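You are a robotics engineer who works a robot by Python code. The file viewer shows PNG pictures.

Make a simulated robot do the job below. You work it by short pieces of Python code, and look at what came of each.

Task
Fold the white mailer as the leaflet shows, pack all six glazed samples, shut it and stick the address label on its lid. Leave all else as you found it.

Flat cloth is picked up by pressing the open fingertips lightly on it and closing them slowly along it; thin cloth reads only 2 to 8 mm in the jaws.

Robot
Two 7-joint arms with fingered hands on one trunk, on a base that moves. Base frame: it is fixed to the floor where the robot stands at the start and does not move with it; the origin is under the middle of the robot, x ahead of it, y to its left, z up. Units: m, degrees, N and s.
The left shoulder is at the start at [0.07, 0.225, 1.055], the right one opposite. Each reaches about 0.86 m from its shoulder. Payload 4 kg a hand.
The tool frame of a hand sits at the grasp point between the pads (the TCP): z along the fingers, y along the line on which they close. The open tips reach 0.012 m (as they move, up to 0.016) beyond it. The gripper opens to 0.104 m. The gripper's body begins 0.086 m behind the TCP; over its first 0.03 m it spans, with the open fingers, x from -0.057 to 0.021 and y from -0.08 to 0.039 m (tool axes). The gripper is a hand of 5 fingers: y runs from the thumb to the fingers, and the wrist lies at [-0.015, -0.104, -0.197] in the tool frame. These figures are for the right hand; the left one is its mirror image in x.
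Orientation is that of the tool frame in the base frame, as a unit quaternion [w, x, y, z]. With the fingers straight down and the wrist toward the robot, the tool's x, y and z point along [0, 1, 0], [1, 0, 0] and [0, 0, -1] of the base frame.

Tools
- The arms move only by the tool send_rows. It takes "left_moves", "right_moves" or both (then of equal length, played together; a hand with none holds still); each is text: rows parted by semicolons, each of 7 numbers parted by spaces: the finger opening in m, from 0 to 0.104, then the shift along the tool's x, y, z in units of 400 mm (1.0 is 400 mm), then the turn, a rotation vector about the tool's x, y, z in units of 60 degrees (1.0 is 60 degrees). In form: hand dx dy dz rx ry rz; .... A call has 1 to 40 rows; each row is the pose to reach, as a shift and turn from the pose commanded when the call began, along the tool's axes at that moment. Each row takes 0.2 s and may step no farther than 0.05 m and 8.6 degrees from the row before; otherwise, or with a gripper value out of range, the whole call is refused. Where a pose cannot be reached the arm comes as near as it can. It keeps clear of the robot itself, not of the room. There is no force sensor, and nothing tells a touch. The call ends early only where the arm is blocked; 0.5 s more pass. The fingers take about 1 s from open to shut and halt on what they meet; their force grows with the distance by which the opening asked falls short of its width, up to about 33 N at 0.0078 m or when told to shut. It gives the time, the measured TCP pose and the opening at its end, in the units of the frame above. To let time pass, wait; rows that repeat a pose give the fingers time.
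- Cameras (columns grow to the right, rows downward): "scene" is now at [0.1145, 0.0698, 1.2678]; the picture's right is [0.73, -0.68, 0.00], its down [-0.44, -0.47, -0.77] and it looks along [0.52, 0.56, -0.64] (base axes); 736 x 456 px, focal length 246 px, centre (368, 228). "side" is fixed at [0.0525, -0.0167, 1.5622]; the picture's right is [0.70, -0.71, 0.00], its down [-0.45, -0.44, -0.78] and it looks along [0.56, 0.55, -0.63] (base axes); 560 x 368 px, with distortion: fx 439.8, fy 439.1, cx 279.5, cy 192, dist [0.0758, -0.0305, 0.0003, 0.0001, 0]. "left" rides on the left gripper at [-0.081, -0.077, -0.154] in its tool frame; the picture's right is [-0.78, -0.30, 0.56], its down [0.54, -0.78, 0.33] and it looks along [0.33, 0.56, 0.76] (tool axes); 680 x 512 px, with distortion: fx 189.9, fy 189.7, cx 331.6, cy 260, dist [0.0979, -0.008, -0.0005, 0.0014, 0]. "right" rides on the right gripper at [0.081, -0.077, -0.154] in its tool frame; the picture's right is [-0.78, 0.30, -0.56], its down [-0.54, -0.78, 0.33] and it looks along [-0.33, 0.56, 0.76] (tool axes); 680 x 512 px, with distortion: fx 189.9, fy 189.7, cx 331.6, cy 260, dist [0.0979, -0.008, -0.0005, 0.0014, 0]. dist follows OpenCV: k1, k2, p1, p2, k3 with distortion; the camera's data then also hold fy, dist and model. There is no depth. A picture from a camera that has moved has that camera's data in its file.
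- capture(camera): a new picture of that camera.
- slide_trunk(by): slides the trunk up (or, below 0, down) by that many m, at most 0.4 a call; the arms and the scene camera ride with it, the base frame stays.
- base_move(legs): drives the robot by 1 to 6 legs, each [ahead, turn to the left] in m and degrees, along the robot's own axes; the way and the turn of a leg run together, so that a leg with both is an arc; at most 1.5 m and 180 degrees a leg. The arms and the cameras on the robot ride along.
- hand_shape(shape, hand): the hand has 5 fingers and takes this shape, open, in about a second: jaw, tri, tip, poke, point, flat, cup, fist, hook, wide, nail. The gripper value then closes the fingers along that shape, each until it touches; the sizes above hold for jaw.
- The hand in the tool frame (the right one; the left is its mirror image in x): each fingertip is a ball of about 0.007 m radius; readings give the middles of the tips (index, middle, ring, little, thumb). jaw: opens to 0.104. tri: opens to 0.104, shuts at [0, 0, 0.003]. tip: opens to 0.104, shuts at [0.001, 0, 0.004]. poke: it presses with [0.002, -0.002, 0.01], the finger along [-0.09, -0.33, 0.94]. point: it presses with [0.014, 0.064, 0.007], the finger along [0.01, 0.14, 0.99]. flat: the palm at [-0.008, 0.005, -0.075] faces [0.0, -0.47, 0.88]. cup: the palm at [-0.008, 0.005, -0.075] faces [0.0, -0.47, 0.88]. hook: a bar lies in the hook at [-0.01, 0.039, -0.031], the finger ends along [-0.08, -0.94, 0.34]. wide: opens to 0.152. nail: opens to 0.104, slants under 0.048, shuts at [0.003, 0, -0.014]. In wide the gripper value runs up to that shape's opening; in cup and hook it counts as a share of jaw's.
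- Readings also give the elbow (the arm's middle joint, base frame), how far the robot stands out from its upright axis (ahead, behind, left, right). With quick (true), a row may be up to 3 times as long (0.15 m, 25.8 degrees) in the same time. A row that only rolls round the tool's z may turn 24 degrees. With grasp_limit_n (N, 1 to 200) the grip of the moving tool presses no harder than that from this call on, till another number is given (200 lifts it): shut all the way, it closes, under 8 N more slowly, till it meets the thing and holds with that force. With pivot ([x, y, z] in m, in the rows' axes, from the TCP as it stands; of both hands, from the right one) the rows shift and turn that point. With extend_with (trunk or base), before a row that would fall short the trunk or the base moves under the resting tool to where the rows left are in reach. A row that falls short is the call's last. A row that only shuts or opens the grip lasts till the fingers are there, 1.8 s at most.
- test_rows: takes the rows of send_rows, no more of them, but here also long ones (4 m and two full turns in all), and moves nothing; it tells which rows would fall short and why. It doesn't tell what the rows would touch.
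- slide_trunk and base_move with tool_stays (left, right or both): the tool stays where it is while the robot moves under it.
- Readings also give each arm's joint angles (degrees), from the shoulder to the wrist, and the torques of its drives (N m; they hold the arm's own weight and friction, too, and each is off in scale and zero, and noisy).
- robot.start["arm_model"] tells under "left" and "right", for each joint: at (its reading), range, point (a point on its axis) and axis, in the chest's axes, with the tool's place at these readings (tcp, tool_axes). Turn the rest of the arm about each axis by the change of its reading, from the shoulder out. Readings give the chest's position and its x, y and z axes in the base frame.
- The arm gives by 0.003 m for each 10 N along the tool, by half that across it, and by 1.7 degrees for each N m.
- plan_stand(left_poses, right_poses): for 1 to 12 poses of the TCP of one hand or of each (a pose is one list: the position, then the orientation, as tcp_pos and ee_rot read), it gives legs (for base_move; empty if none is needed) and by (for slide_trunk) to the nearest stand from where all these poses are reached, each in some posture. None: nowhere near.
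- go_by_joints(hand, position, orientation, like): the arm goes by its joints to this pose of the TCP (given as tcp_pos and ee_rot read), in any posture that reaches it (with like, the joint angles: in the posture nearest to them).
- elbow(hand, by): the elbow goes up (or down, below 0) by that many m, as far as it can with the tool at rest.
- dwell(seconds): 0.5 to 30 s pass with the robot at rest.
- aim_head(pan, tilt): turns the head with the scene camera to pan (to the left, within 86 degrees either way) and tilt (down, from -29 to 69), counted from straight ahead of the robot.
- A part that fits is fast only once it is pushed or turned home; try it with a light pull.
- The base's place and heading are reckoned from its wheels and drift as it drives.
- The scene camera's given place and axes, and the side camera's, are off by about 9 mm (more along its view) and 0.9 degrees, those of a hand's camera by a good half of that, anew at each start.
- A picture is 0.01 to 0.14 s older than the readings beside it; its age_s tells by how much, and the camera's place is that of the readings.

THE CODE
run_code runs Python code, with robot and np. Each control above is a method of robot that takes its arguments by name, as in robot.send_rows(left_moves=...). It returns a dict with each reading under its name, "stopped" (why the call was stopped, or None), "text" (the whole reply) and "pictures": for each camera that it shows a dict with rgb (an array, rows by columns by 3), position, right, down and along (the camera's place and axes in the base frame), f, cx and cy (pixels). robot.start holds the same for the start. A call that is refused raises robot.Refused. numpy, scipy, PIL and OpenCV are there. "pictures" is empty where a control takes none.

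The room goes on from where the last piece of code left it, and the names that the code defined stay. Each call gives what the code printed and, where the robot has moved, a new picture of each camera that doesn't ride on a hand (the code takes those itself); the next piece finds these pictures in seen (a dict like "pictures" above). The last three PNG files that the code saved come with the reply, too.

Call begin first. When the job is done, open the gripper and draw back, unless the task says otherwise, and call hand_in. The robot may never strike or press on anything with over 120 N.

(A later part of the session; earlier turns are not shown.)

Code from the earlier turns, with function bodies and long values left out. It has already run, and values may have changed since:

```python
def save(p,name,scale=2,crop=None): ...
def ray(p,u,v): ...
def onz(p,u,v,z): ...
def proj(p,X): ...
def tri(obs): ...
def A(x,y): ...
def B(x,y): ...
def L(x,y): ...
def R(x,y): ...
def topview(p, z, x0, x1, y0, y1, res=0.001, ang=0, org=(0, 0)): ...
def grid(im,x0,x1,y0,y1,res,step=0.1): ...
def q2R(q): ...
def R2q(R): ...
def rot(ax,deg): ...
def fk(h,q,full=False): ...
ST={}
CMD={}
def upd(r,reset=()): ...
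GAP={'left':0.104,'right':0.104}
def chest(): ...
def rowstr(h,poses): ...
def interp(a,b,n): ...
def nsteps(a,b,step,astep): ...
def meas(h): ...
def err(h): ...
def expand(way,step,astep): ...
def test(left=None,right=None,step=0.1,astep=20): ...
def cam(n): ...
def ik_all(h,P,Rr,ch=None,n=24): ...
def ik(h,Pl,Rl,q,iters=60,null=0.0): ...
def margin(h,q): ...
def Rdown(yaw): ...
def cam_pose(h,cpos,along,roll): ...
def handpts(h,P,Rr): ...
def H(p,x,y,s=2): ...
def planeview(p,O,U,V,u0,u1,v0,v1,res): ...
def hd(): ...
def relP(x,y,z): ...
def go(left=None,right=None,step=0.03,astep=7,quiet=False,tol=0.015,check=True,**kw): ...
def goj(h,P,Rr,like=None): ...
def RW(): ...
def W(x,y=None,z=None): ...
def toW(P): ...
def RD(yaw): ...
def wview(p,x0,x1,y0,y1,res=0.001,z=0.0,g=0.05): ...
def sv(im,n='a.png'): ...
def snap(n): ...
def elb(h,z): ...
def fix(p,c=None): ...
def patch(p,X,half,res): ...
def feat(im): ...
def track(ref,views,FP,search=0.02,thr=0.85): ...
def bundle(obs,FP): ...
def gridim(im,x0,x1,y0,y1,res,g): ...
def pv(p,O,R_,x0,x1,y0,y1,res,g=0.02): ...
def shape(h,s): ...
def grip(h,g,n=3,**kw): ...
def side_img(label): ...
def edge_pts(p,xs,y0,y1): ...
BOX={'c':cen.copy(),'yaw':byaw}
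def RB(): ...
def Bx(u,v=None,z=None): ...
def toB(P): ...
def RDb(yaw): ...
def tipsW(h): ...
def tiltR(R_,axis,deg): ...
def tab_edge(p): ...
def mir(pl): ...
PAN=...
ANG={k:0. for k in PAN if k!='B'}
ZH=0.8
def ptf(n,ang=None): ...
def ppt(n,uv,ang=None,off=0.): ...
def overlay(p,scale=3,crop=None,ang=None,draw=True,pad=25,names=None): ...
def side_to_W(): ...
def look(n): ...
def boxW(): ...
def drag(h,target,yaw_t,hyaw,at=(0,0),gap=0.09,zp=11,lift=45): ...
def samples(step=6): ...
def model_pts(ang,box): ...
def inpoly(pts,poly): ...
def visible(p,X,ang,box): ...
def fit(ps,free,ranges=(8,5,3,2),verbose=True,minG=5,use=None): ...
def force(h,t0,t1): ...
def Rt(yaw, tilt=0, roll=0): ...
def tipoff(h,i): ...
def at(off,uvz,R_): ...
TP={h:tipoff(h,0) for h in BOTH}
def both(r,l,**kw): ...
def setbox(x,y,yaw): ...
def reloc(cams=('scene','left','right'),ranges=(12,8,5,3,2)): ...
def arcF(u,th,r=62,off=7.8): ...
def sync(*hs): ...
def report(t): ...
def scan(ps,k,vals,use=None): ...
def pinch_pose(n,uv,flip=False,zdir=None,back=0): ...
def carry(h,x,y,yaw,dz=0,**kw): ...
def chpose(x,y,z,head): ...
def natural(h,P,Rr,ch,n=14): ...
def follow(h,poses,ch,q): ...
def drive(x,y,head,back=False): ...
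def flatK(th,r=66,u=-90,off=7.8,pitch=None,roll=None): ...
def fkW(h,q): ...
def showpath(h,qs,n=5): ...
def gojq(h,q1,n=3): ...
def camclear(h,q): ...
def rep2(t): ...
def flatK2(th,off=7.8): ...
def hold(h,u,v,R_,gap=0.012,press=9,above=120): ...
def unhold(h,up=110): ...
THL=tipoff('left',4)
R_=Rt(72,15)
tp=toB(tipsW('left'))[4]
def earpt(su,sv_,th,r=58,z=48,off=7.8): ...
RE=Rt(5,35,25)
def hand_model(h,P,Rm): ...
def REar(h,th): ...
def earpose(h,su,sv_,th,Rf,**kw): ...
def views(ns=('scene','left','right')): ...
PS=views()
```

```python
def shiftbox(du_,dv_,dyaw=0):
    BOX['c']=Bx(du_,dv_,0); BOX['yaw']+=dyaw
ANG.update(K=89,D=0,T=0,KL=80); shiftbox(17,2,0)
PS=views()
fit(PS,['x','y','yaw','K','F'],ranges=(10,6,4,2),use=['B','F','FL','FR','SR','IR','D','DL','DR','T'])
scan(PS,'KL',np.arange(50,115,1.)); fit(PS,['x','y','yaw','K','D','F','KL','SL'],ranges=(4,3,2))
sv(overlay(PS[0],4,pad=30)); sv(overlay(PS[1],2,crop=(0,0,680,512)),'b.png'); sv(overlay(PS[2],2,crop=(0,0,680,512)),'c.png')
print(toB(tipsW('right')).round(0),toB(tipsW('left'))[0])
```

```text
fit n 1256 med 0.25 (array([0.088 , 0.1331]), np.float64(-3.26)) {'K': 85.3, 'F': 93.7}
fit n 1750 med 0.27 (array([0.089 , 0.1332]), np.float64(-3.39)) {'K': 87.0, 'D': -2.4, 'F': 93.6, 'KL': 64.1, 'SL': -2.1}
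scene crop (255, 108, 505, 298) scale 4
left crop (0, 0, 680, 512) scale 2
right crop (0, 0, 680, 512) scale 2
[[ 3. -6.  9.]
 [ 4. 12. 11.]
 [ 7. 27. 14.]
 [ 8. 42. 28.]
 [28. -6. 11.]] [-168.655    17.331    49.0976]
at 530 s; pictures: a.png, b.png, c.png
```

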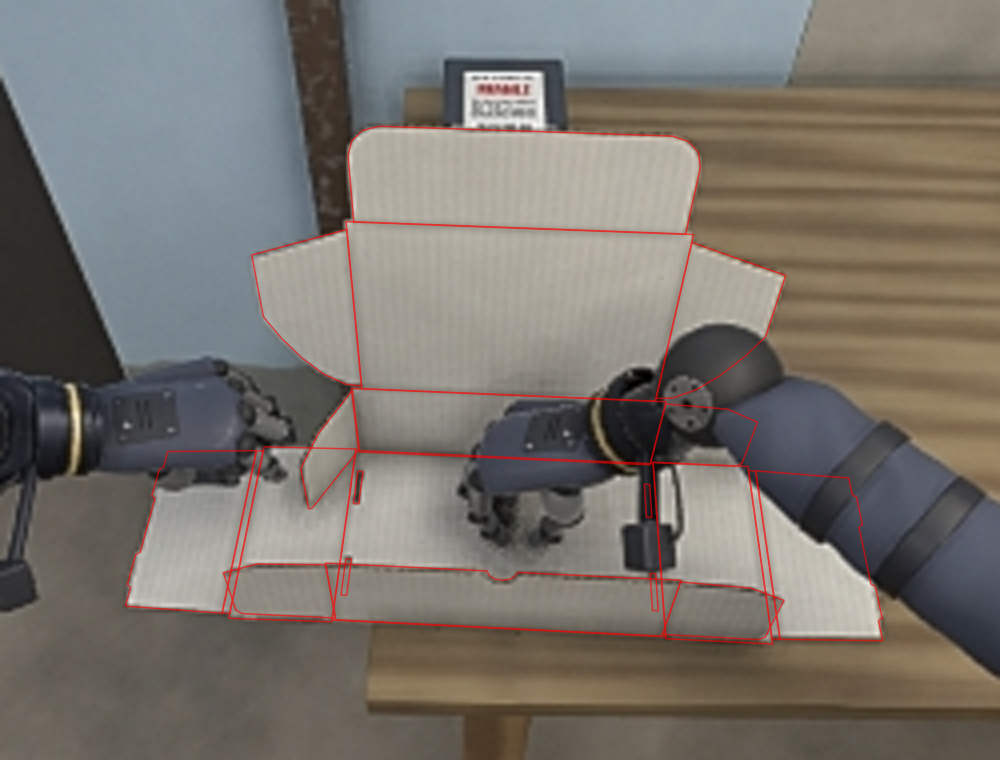

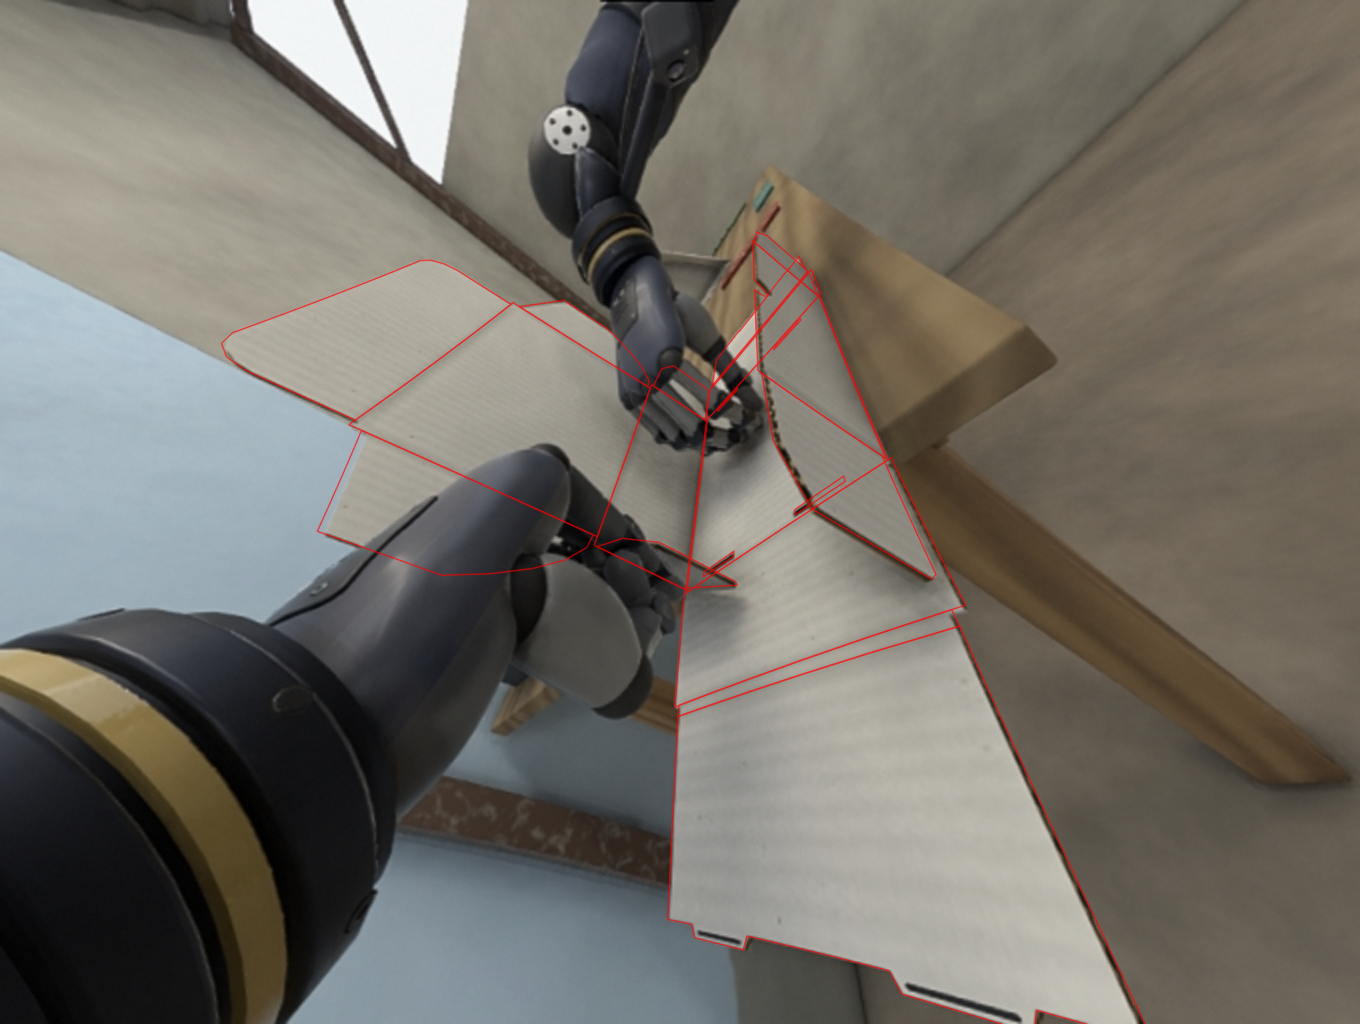

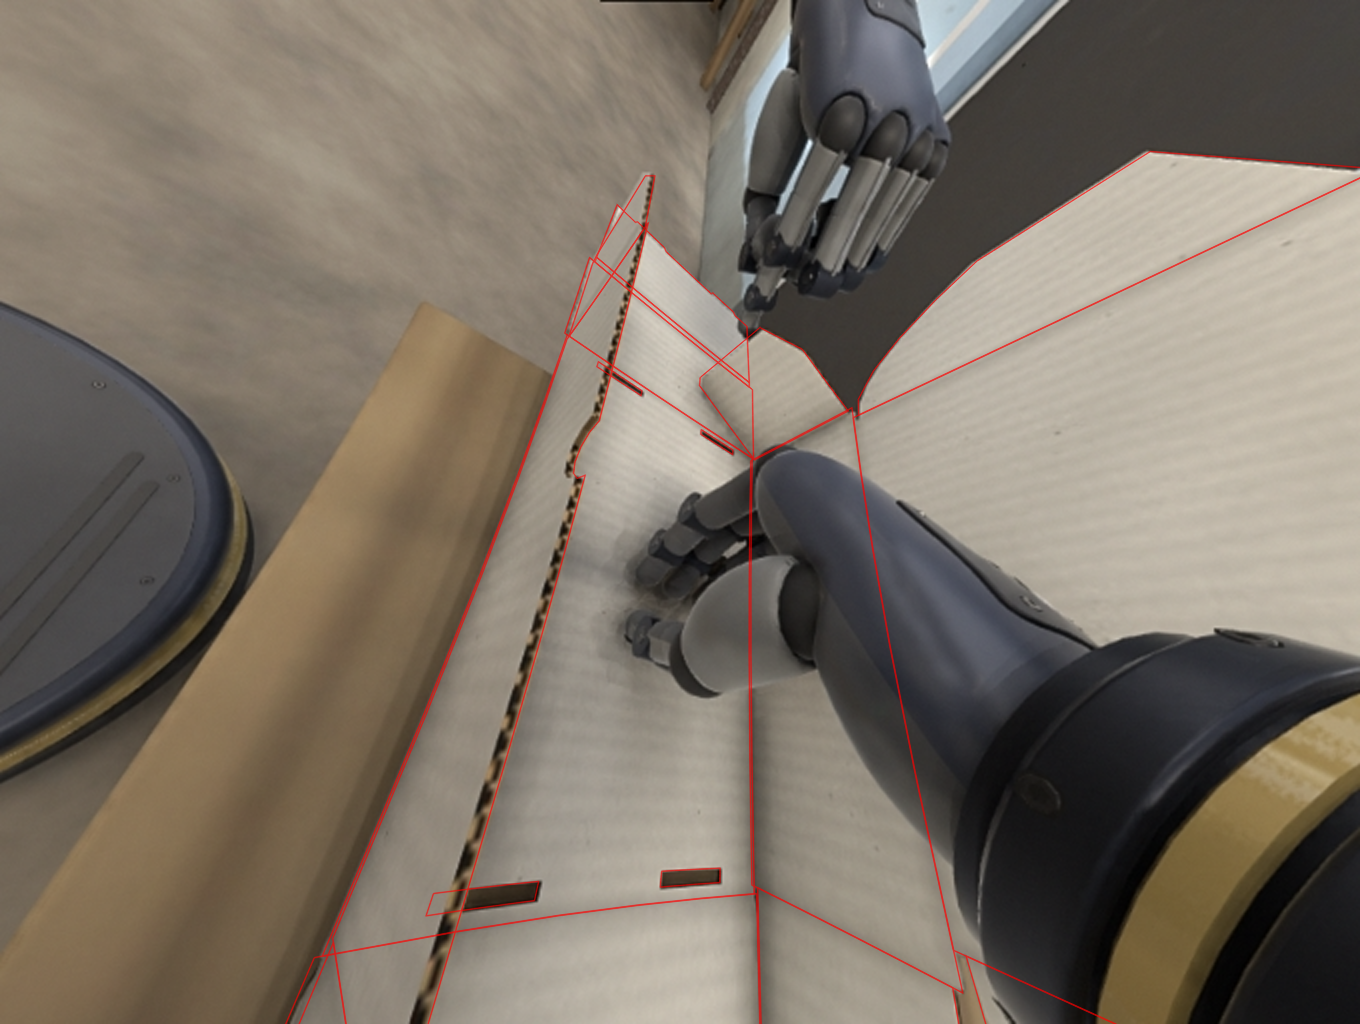

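```python
def chain(pts,r,n=3):
    out=[]
    for a,b in zip(pts[:-1],pts[1:]):
        for t in np.linspace(0,1,n+1): out.append(list(np.array(a,float)*(1-t)+np.array(b,float)*t)+[r])
    return out
MCP=[(13,27,-80),(-8,30,-86),(-27,27,-88),(-45,20,-90)]
def body():
    o=[]
    for m in MCP: o+=chain([m,(m[0]*0.6-6,-45,-135)],13,5)
    o+=chain([(-15,-60,-140),(-15,-104,-197)],44,3)+chain([(10,-70,-165),(81,-77,-154)],10,4)+[[81,-77,-154,28]]
    return o
def hmodel(shape_,gap=0.0):
    parts={'body':body()}
    curl=[[MCP[1],(-9,33,-40),(-9,5,-30),(-9,-4,-47)],[MCP[2],(-26,30,-46),(-25,3,-38),(-25,-7,-55)],[MCP[3],(-42,24,-55),(-39,2,-47),(-37,-8,-62)]]
    g=gap*500
    if shape_=='poke':
        parts['index']=chain([MCP[0],(8,18,-41),(4,8,-17),(2.5,0.5,3)],8); parts['rest']=sum([chain(c,9) for c in curl],[])
        parts['thumb']=chain([(5,-35,-105),(10,-42,-62)],15)+chain([(10,-42,-62),(10,-28,-34),(6,-3,-41)],9)
    elif shape_=='nail':
        parts['index']=chain([MCP[0],(6,g+37,-42),(3,g+28,-18),(1.5,g+7,-14)],8); parts['rest']=sum([chain(c,9) for c in curl],[])
        parts['thumb']=chain([(5,-35,-105),(6,-32-g*0.7,-50)],15)+chain([(6,-32-g*0.7,-50),(3,-g-30,-17),(1,-g-7,-14.5)],8)
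    else:
        tips=[(6,g+7,3.5),(-11,g+7,4),(-27.5,g+8,0),(-42.5,g+10,-12)]; f=[]
        for m,t in zip(MCP,tips): f+=chain([m,((m[0]+t[0])/2,30+g*0.72,(m[2]+t[2])/2-4),(t[0],t[1]+10-g*0.12,t[2]-20),t],8)
        parts['index']=f[:12]; parts['rest']=f[12:]
        parts['thumb']=chain([(5,-30,-105),(5,-27-g*0.35,-50)],15)+chain([(5,-27-g*0.35,-50),(2,-g-20+g*0.35,-19),(0,-g-7,3)],8)
    return {k:np.array(v,float) for k,v in parts.items()}
def polydist(p2,poly):
    poly=np.array(poly,float); d=np.full(len(p2),1e9)
    for i in range(len(poly)):
        a,b=poly[i],poly[(i+1)%len(poly)]; t=np.clip((p2-a)@(b-a)/((b-a)@(b-a)+1e-9),0,1); d=np.minimum(d,np.linalg.norm(p2-a-t[:,None]*(b-a),axis=1))
    d[inpoly(p2,poly)]=0; return d
def handB(h,P,Rm,shape_,gap=0.0):
    s=np.array([1 if h=='right' else -1,1,1]); return {k:(toB(P+(v[:,:3]*s/1000)@Rm.T),v[:,3]) for k,v in hmodel(shape_,gap).items()}
def clear(h,P,Rm,shape_,gap=0.0,ang=None,lim=20):
    out={}
    for k,(X,r) in handB(h,P,Rm,shape_,gap).items():
        for n in PAN:
            R_,t=ptf(n,{**ANG,**(ang or {})}); x=(X-t)@R_; d=(np.hypot(polydist(x[:,:2],PAN[n][3]),x[:,2]-ZH)-r-0.8).min()
            if d<lim: out[k+'-'+n]=int(round(d))
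    return out
def hh(a,b):
    A_=handB('left',*a); B_=handB('right',*b); m=(1e9,)
    for k,(X,r) in A_.items():
        for l,(Y,s) in B_.items(): m=min(m,(round(float((np.linalg.norm(X[:,None]-Y[None],axis=2)-r[:,None]-s[None]).min())),k,l))
    return m
print('old');
for th in (60,80,100,124): print(th,clear('left',*earpose('left',-1,1,th,REar),'poke',ang={'KL':th,'K':99,'D':0}))
def REar2(h,th): return Rt(15,18,33) if h=='left' else Rt(165,18,-33)
print('new')
for th in (55,80,100,130): print(th,clear('left',*earpose('left',-1,1,th,REar2,z=50,r=56),'poke',ang={'KL':th,'K':97,'D':0}))
```

```text
old
60 {'body-DL': 0, 'index-KL': 3, 'rest-DL': -6}
80 {'body-DL': -3, 'index-KL': 0, 'rest-KL': 17, 'rest-DL': -2}
100 {'body-D': 11, 'body-DL': -6, 'index-KL': -3, 'rest-KL': 12, 'rest-D': 1, 'rest-DL': -2}
124 {'body-D': -12, 'body-DL': -12, 'index-KL': -6, 'rest-K': 18, 'rest-KL': 8, 'rest-D': -8, 'rest-DL': -8}
new
55 {'index-KL': -3, 'rest-KL': 14, 'rest-DL': 9, 'thumb-KL': 20}
80 {'index-KL': -4, 'rest-KL': 15}
100 {'index-KL': -4, 'rest-KL': 14}
130 {'index-KL': -6, 'rest-KL': 12, 'rest-D': 16}
at 530 s; pictures: none, as the robot has not moved
```

```python
def earfold(h,su,sv_,name,ths,Rf,back,**kw):
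    go(**{h:[earpose(h,su,sv_,t,Rf,**kw) for t in ths]},step=0.006,quiet=True)
    wall='K' if sv_>0 else 'F'
    ANG[name]=ths[-1]; PS=views(); scan(PS,name,np.arange(ths[-1]-15,ths[-1]+15,1.)); fit(PS,['x','y','yaw',wall,name],ranges=(6,4,2)); sv(overlay(PS[2 if h=='left' else 1],2,crop=(0,0,680,512)),'b.png')
    go(**{h:[earpose(h,su,sv_,t,Rf,**kw) for t in back]},step=0.008,quiet=True)
    PS=views(); scan(PS,name,np.arange(back[-1],115,1.)); fit(PS,['x','y','yaw','K','D','F',name],ranges=(5,3,2)); sv(overlay(PS[0],4,pad=30))
ANG['SL']=-1
go(left=[earpose('left',-1,1,55,REar2,z=50,r=62,off=18)],step=0.01,astep=4,quiet=True)
earfold('left',-1,1,'KL',[62,70,80,90,100,110,119],REar2,[108,96,84,72,62],z=50,r=56)
```

```text
fit n 1407 med 0.29 (array([0.089 , 0.1332]), np.float64(-3.31)) {'K': 86.0, 'KL': 120.6}
right crop (0, 0, 680, 512) scale 2
fit n 1478 med 0.3 (array([0.0884, 0.1331]), np.float64(-3.4)) {'K': 86.8, 'D': -4.1, 'F': 93.2, 'KL': 77.8}
scene crop (255, 107, 504, 298) scale 4
at 538 s; pictures: scene, side, b.png, a.png
```

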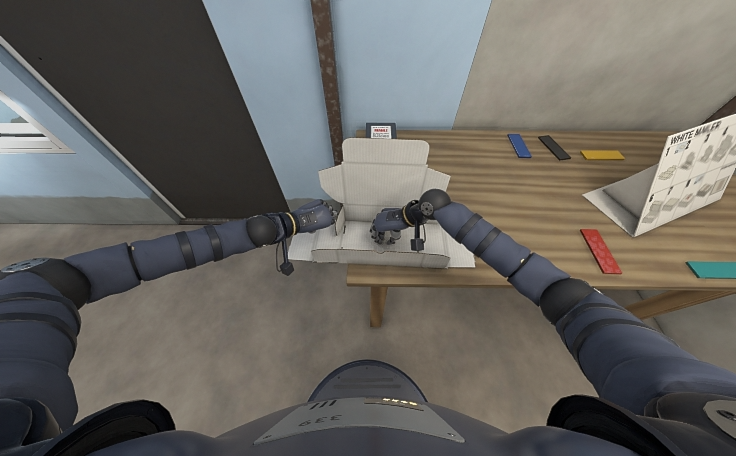

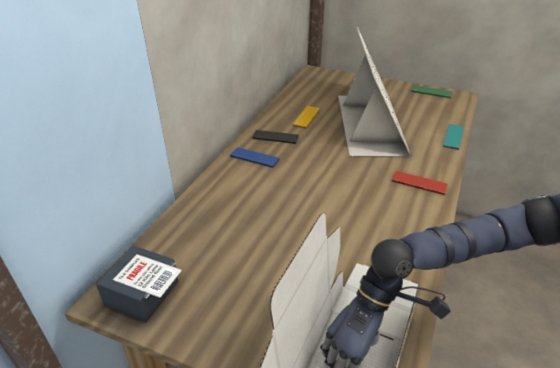

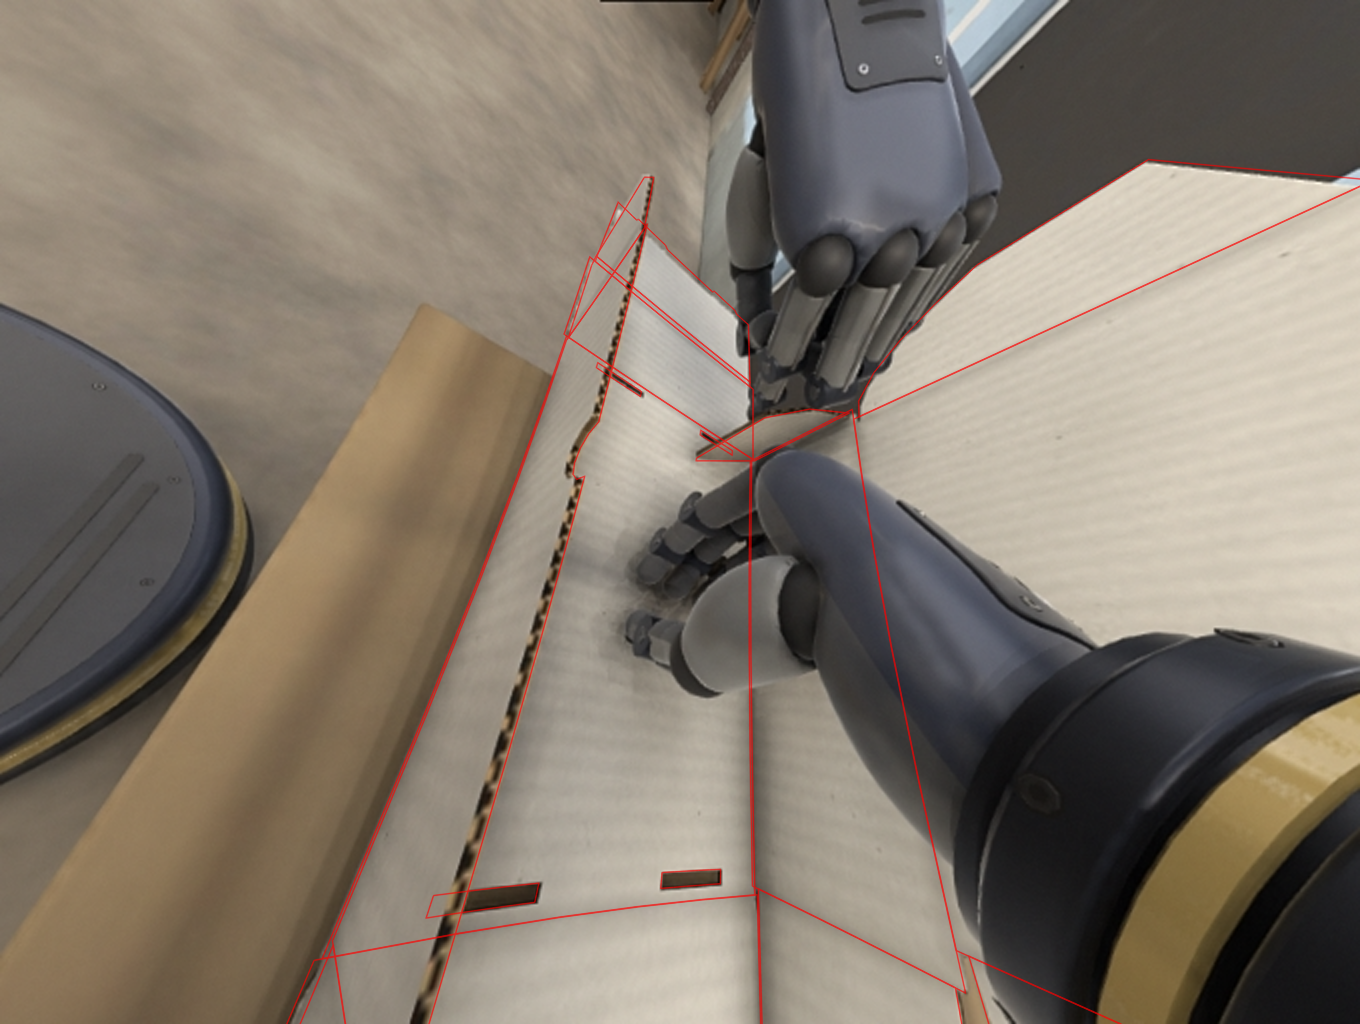

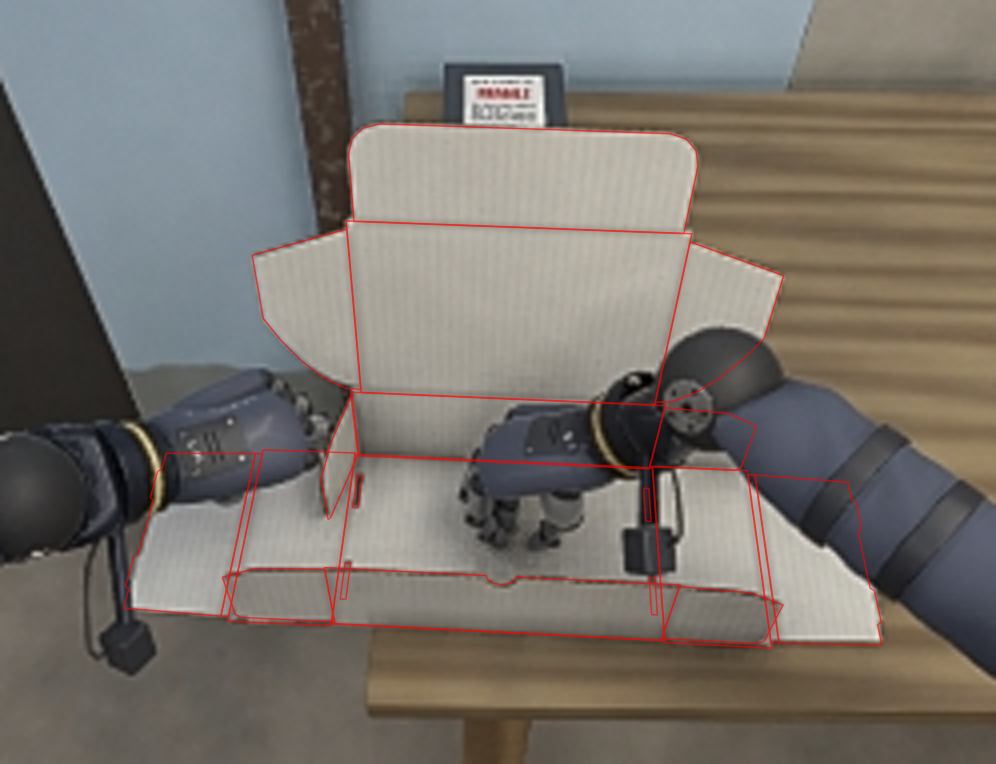

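```python
earfold('left',-1,1,'KL',[75,90,105,118,126],REar2,[112,98,84,70],z=50,r=56)
tp=toB(tipsW('left'))[0]
go(left=[at(TP['left'],tp+[-25,-10,10],REar2('left',0)),at(TP['left'],tp+[-45,-30,70],REar2('left',0))],step=0.015,quiet=True)
def REarF(h,th): return Rt(40,5,0) if h=='left' else Rt(140,5,0)
for th in (0,30,60,90,128): print(th,clear('left',*earpose('left',-1,-1,th,REarF,z=50,r=56),'poke',ang={'FL':th}), hh((*earpose('left',-1,-1,th,REarF,z=50,r=56),'poke'),(*meas('right'),'jaw',0.012)))
```

```text
fit n 1296 med 0.33 (array([0.0883, 0.1326]), np.float64(-3.34)) {'K': 85.8, 'KL': 124.3}
right crop (0, 0, 680, 512) scale 2
fit n 1608 med 0.27 (array([0.0884, 0.1338]), np.float64(-3.44)) {'K': 84.7, 'D': -2.0, 'F': 92.1, 'KL': 84.9}
scene crop (255, 106, 504, 298) scale 4
0 {'index-FL': -2, 'rest-FL': 9} (130, 'rest', 'body')
30 {'index-FL': -3, 'rest-FL': 11} (120, 'body', 'body')
60 {'index-FL': -4, 'rest-FL': 14, 'thumb-FL': 19} (99, 'body', 'body')
90 {'index-FL': -4, 'index-KL': 19, 'rest-FL': 16, 'rest-KL': 17, 'thumb-FL': 17} (74, 'body', 'body')
128 {'index-FL': -3, 'rest-FL': 16, 'thumb-F': 13, 'thumb-FL': 5} (41, 'index', 'body')
at 545 s; pictures: scene, side, b.png, a.png
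```

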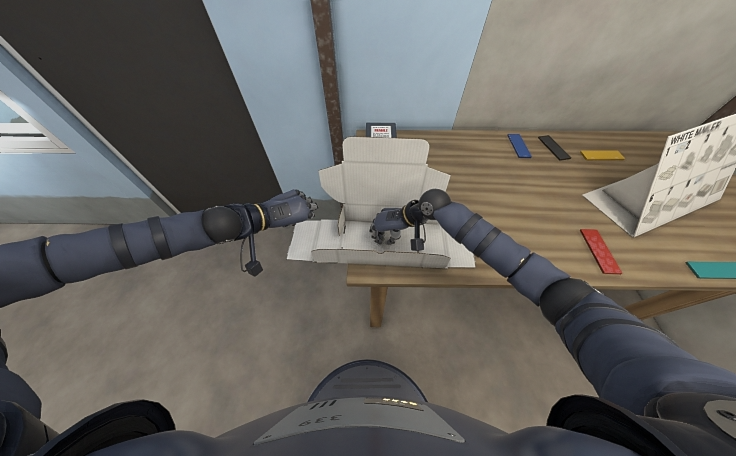

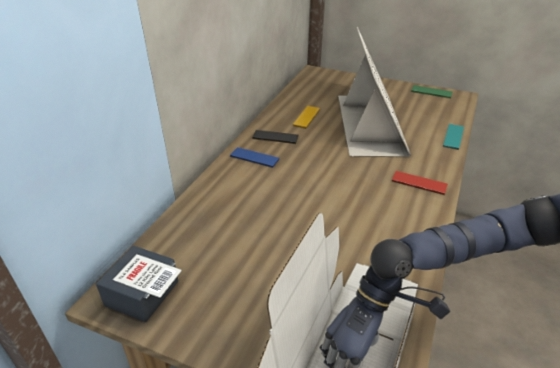

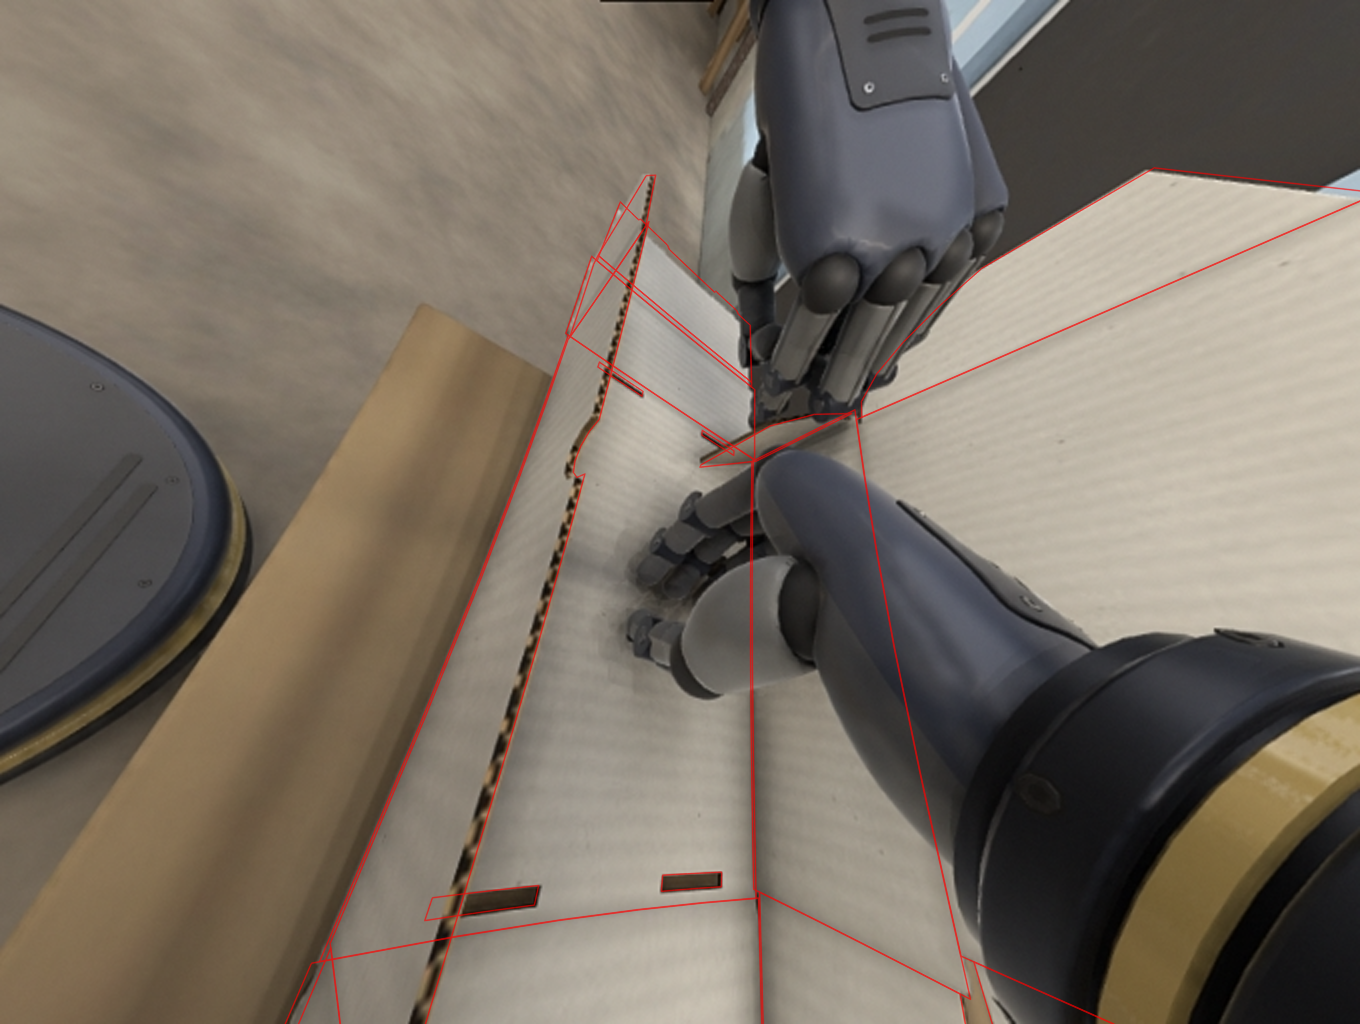

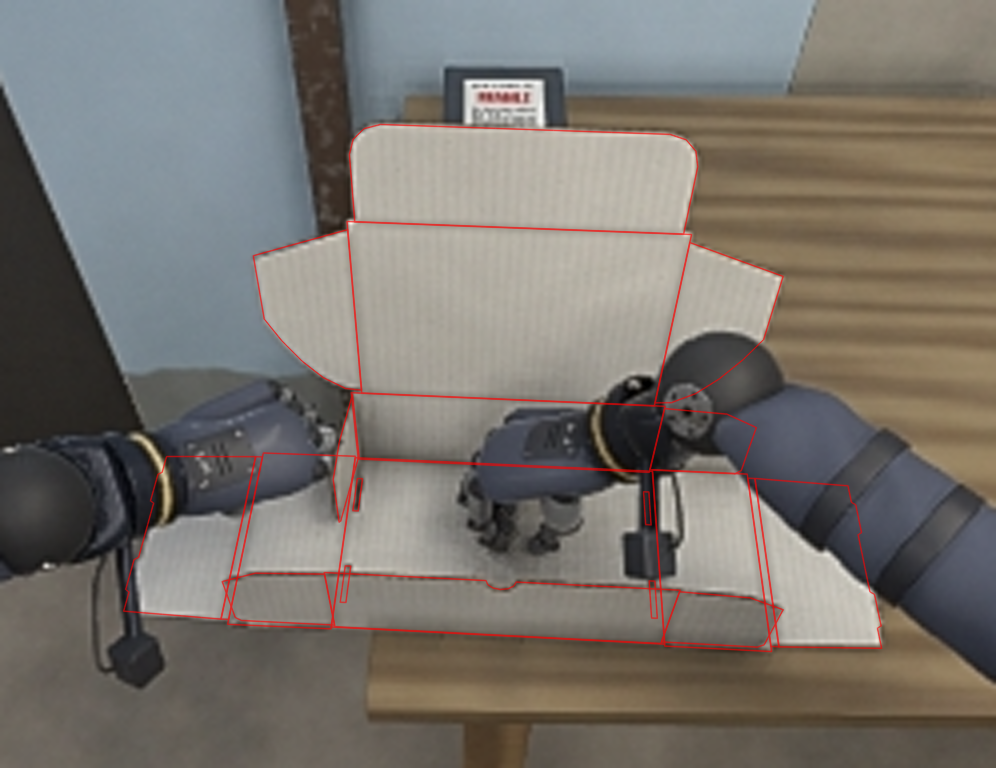

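```python
def REarF(h,th): return Rt(25,2,0) if h=='left' else Rt(155,2,0)
print(clear('left',*earpose('left',-1,-1,128,REarF,z=50,r=56),'poke',ang={'FL':128}))
a=np.array(earpt(-1,-1,0,r=56,z=50,off=22))
go(left=[at(TP['left'],a+[-20,0,60],REarF('left',0)),at(TP['left'],a,REarF('left',0))],step=0.02)
go(left=[earpose('left',-1,-1,t,REarF,z=50,r=56) for t in range(-4,61,8)],step=0.006,quiet=True)
ANG['FL']=60; PS=views(); scan(PS,'F',np.arange(88,110,1.),use=['F','FR']); scan(PS,'FL',np.arange(30,85,1.)); fit(PS,['x','y','yaw','F','FL','SL'],ranges=(5,3,2)); sv(overlay(PS[0],4,pad=30),'c.png')
go(left=[earpose('left',-1,-1,t,REarF,z=50,r=56) for t in (68,76,84,92,100)],step=0.005,quiet=True)
ANG['FL']=100; PS=views(); scan(PS,'F',np.arange(80,110,1.),use=['F','FR']); scan(PS,'FL',np.arange(70,115,1.)); fit(PS,['x','y','yaw','F','FL'],ranges=(5,3,2)); sv(overlay(PS[0],4,pad=30)); sv(overlay(PS[2],2,crop=(0,0,680,512)),'b.png')
```

```text
{'index-FL': -5, 'rest-FL': 16, 'thumb-FL': 10}
left err mm [-0.6  0.9  1.2] deg [-0.1  0.1 -0. ] gap 0.0 q [84.6, 51.2, -122.2, 109.5, 81.1, -18.7, -11.6]
fit n 1448 med 0.25 (array([0.0891, 0.1337]), np.float64(-3.31)) {'F': 109.8, 'FL': 46.6, 'SL': -6.3}
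scene crop (257, 106, 505, 298) scale 4
fit n 955 med 0.32 (array([0.0916, 0.1406]), np.float64(-8.58)) {'F': 112.0, 'FL': 85.7}
scene crop (259, 103, 505, 303) scale 4
right crop (0, 0, 680, 512) scale 2
at 554 s; pictures: scene, side, c.png, a.png, b.png
```

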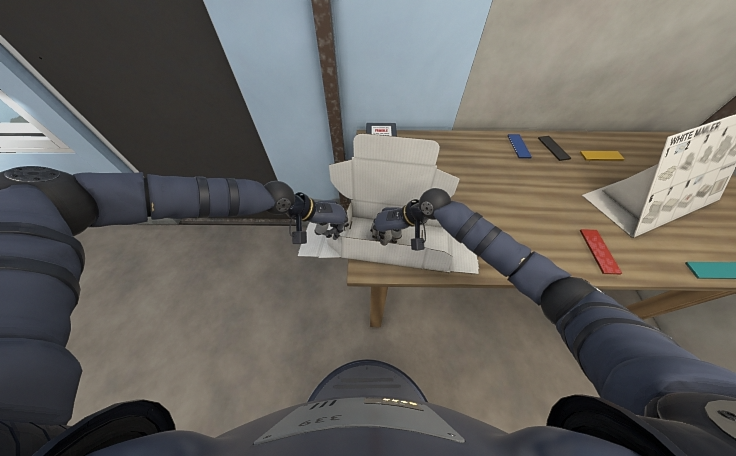

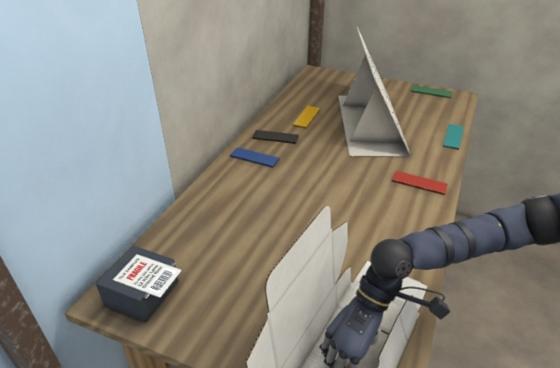

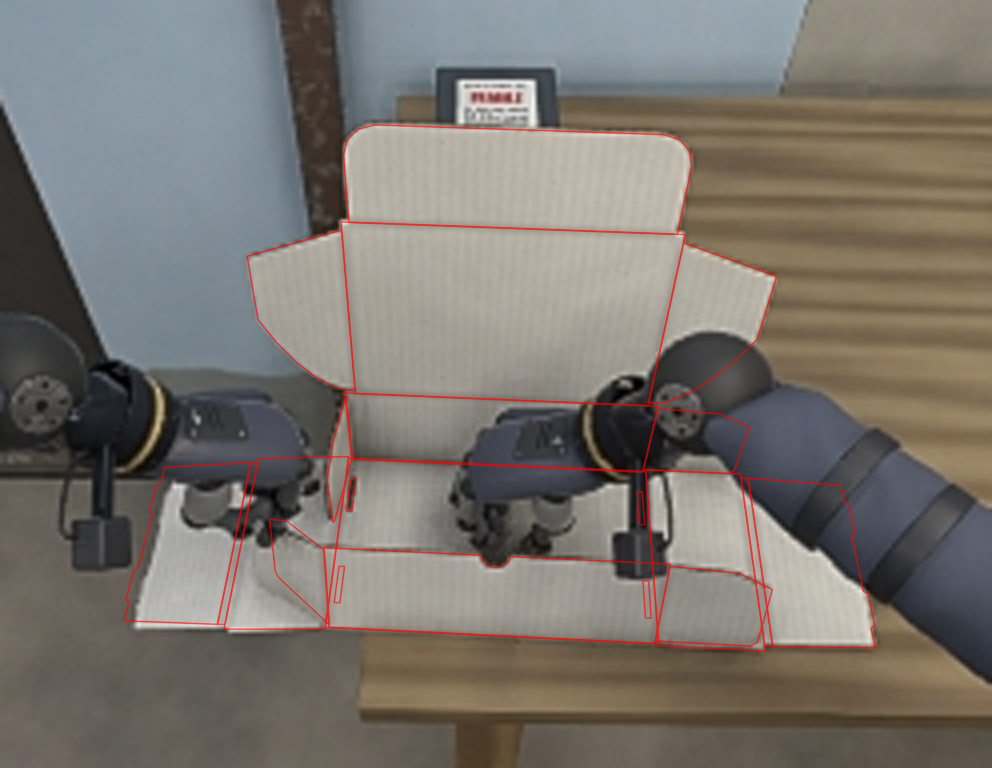

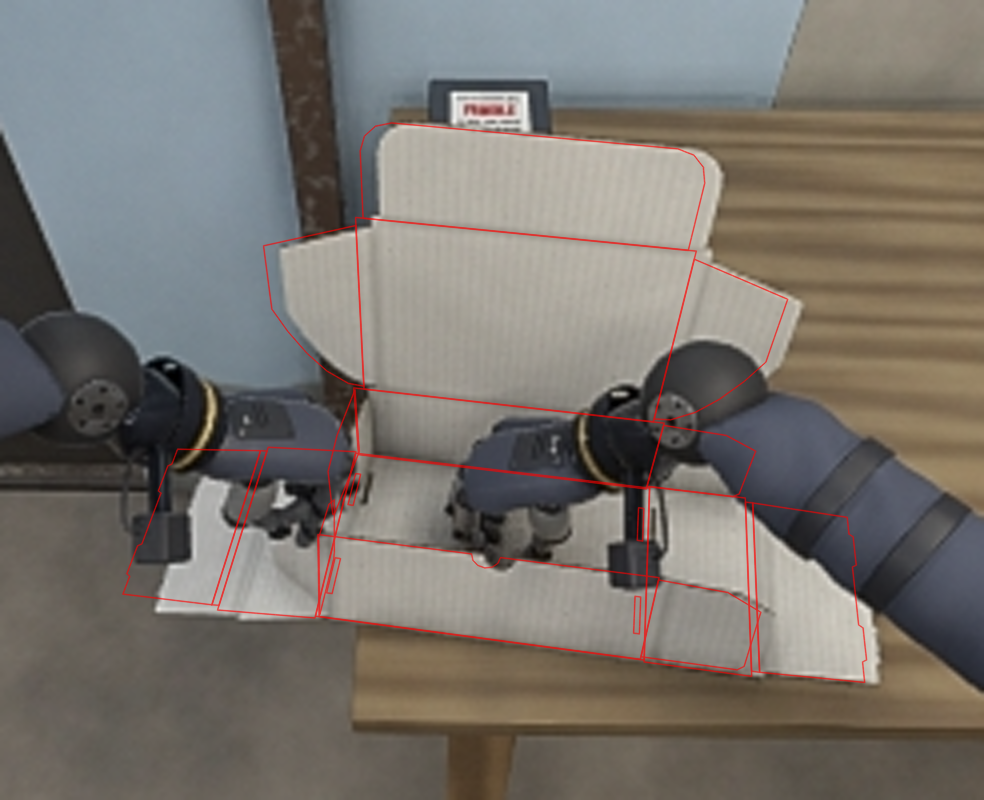

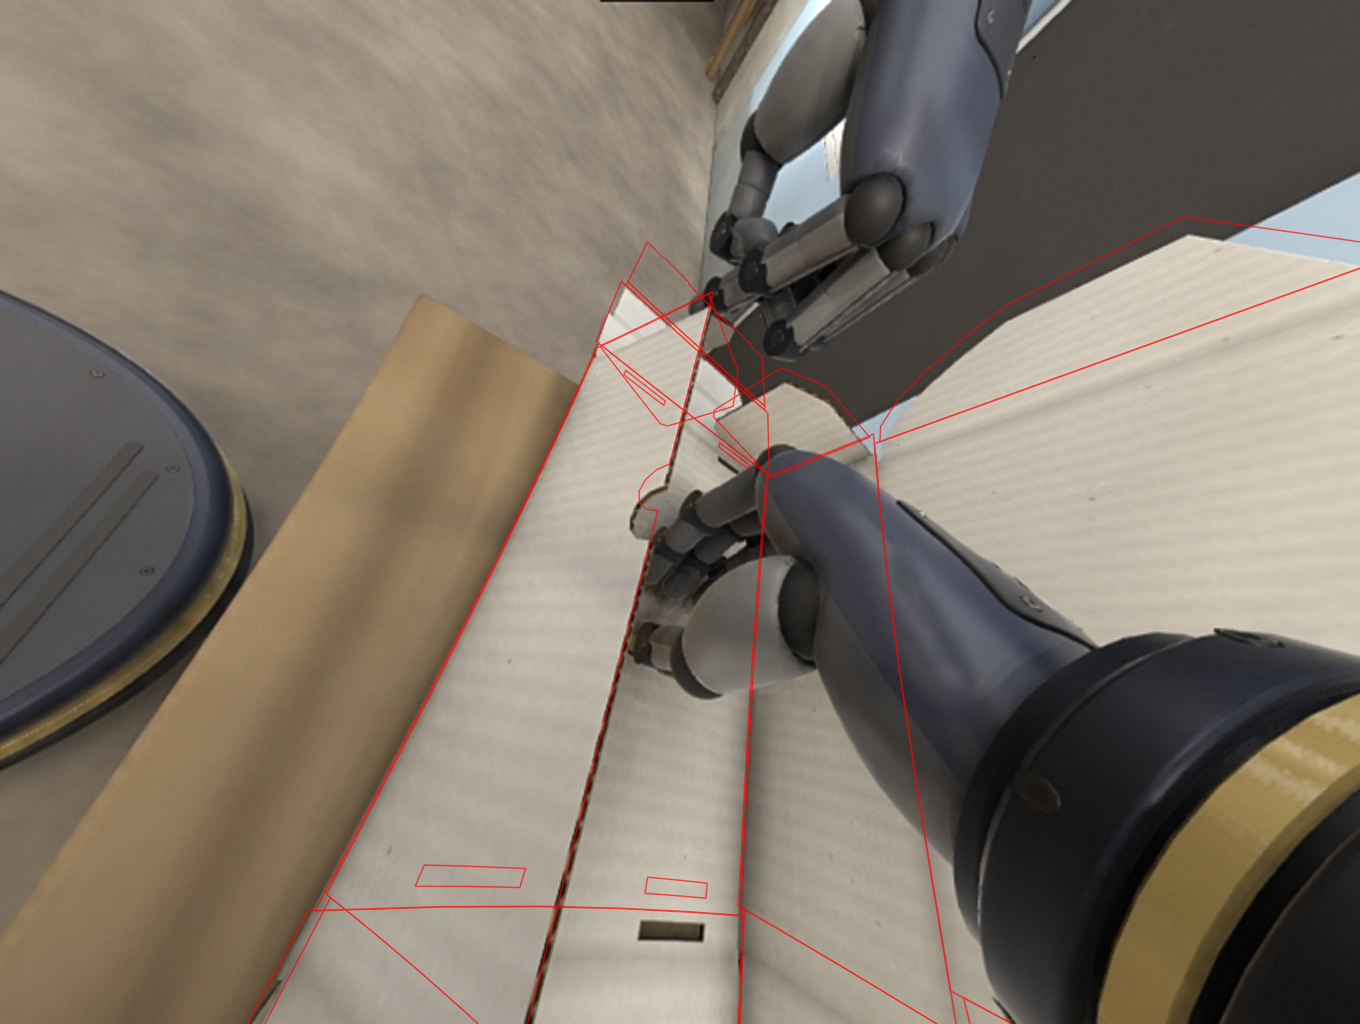

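```python
P,Rm=CMD['left']
go(left=[(P+RB()@np.array([-0.02,-0.012,0.0]),Rm),(P+RB()@np.array([-0.05,-0.04,0.0]),Rm),(P+RB()@np.array([-0.08,-0.05,0.06]),Rm)],step=0.008,quiet=True)
shiftbox(9,0,0); ANG.update(F=98,FL=40,SL=-1)
PS=views()
fit(PS,['x','y','yaw','K'],ranges=(10,6,4,2),use=['B','SR','IR','D','DL','DR','T','K','SL','IL'])
scan(PS,'F',np.arange(80,115,1.),use=['F','FR']); scan(PS,'FL',np.arange(0,95,1.)); fit(PS,['x','y','yaw','K','D','F','FL','KL','SL'],ranges=(4,3,2))
sv(overlay(PS[0],4,pad=30)); sv(overlay(PS[1],2,crop=(0,0,680,512)),'b.png')
```

```text
fit n 1138 med 0.25 (array([0.1017, 0.1384]), np.float64(-8.52)) {'K': 84.6}
fit n 1704 med 0.26 (array([0.1011, 0.1385]), np.float64(-8.75)) {'K': 84.9, 'D': -2.3, 'F': 93.7, 'FL': 24.2, 'KL': 85.2, 'SL': -5.0}
scene crop (261, 103, 508, 304) scale 4
left crop (0, 0, 680, 512) scale 2
at 558 s; pictures: scene, side, a.png, b.png
```

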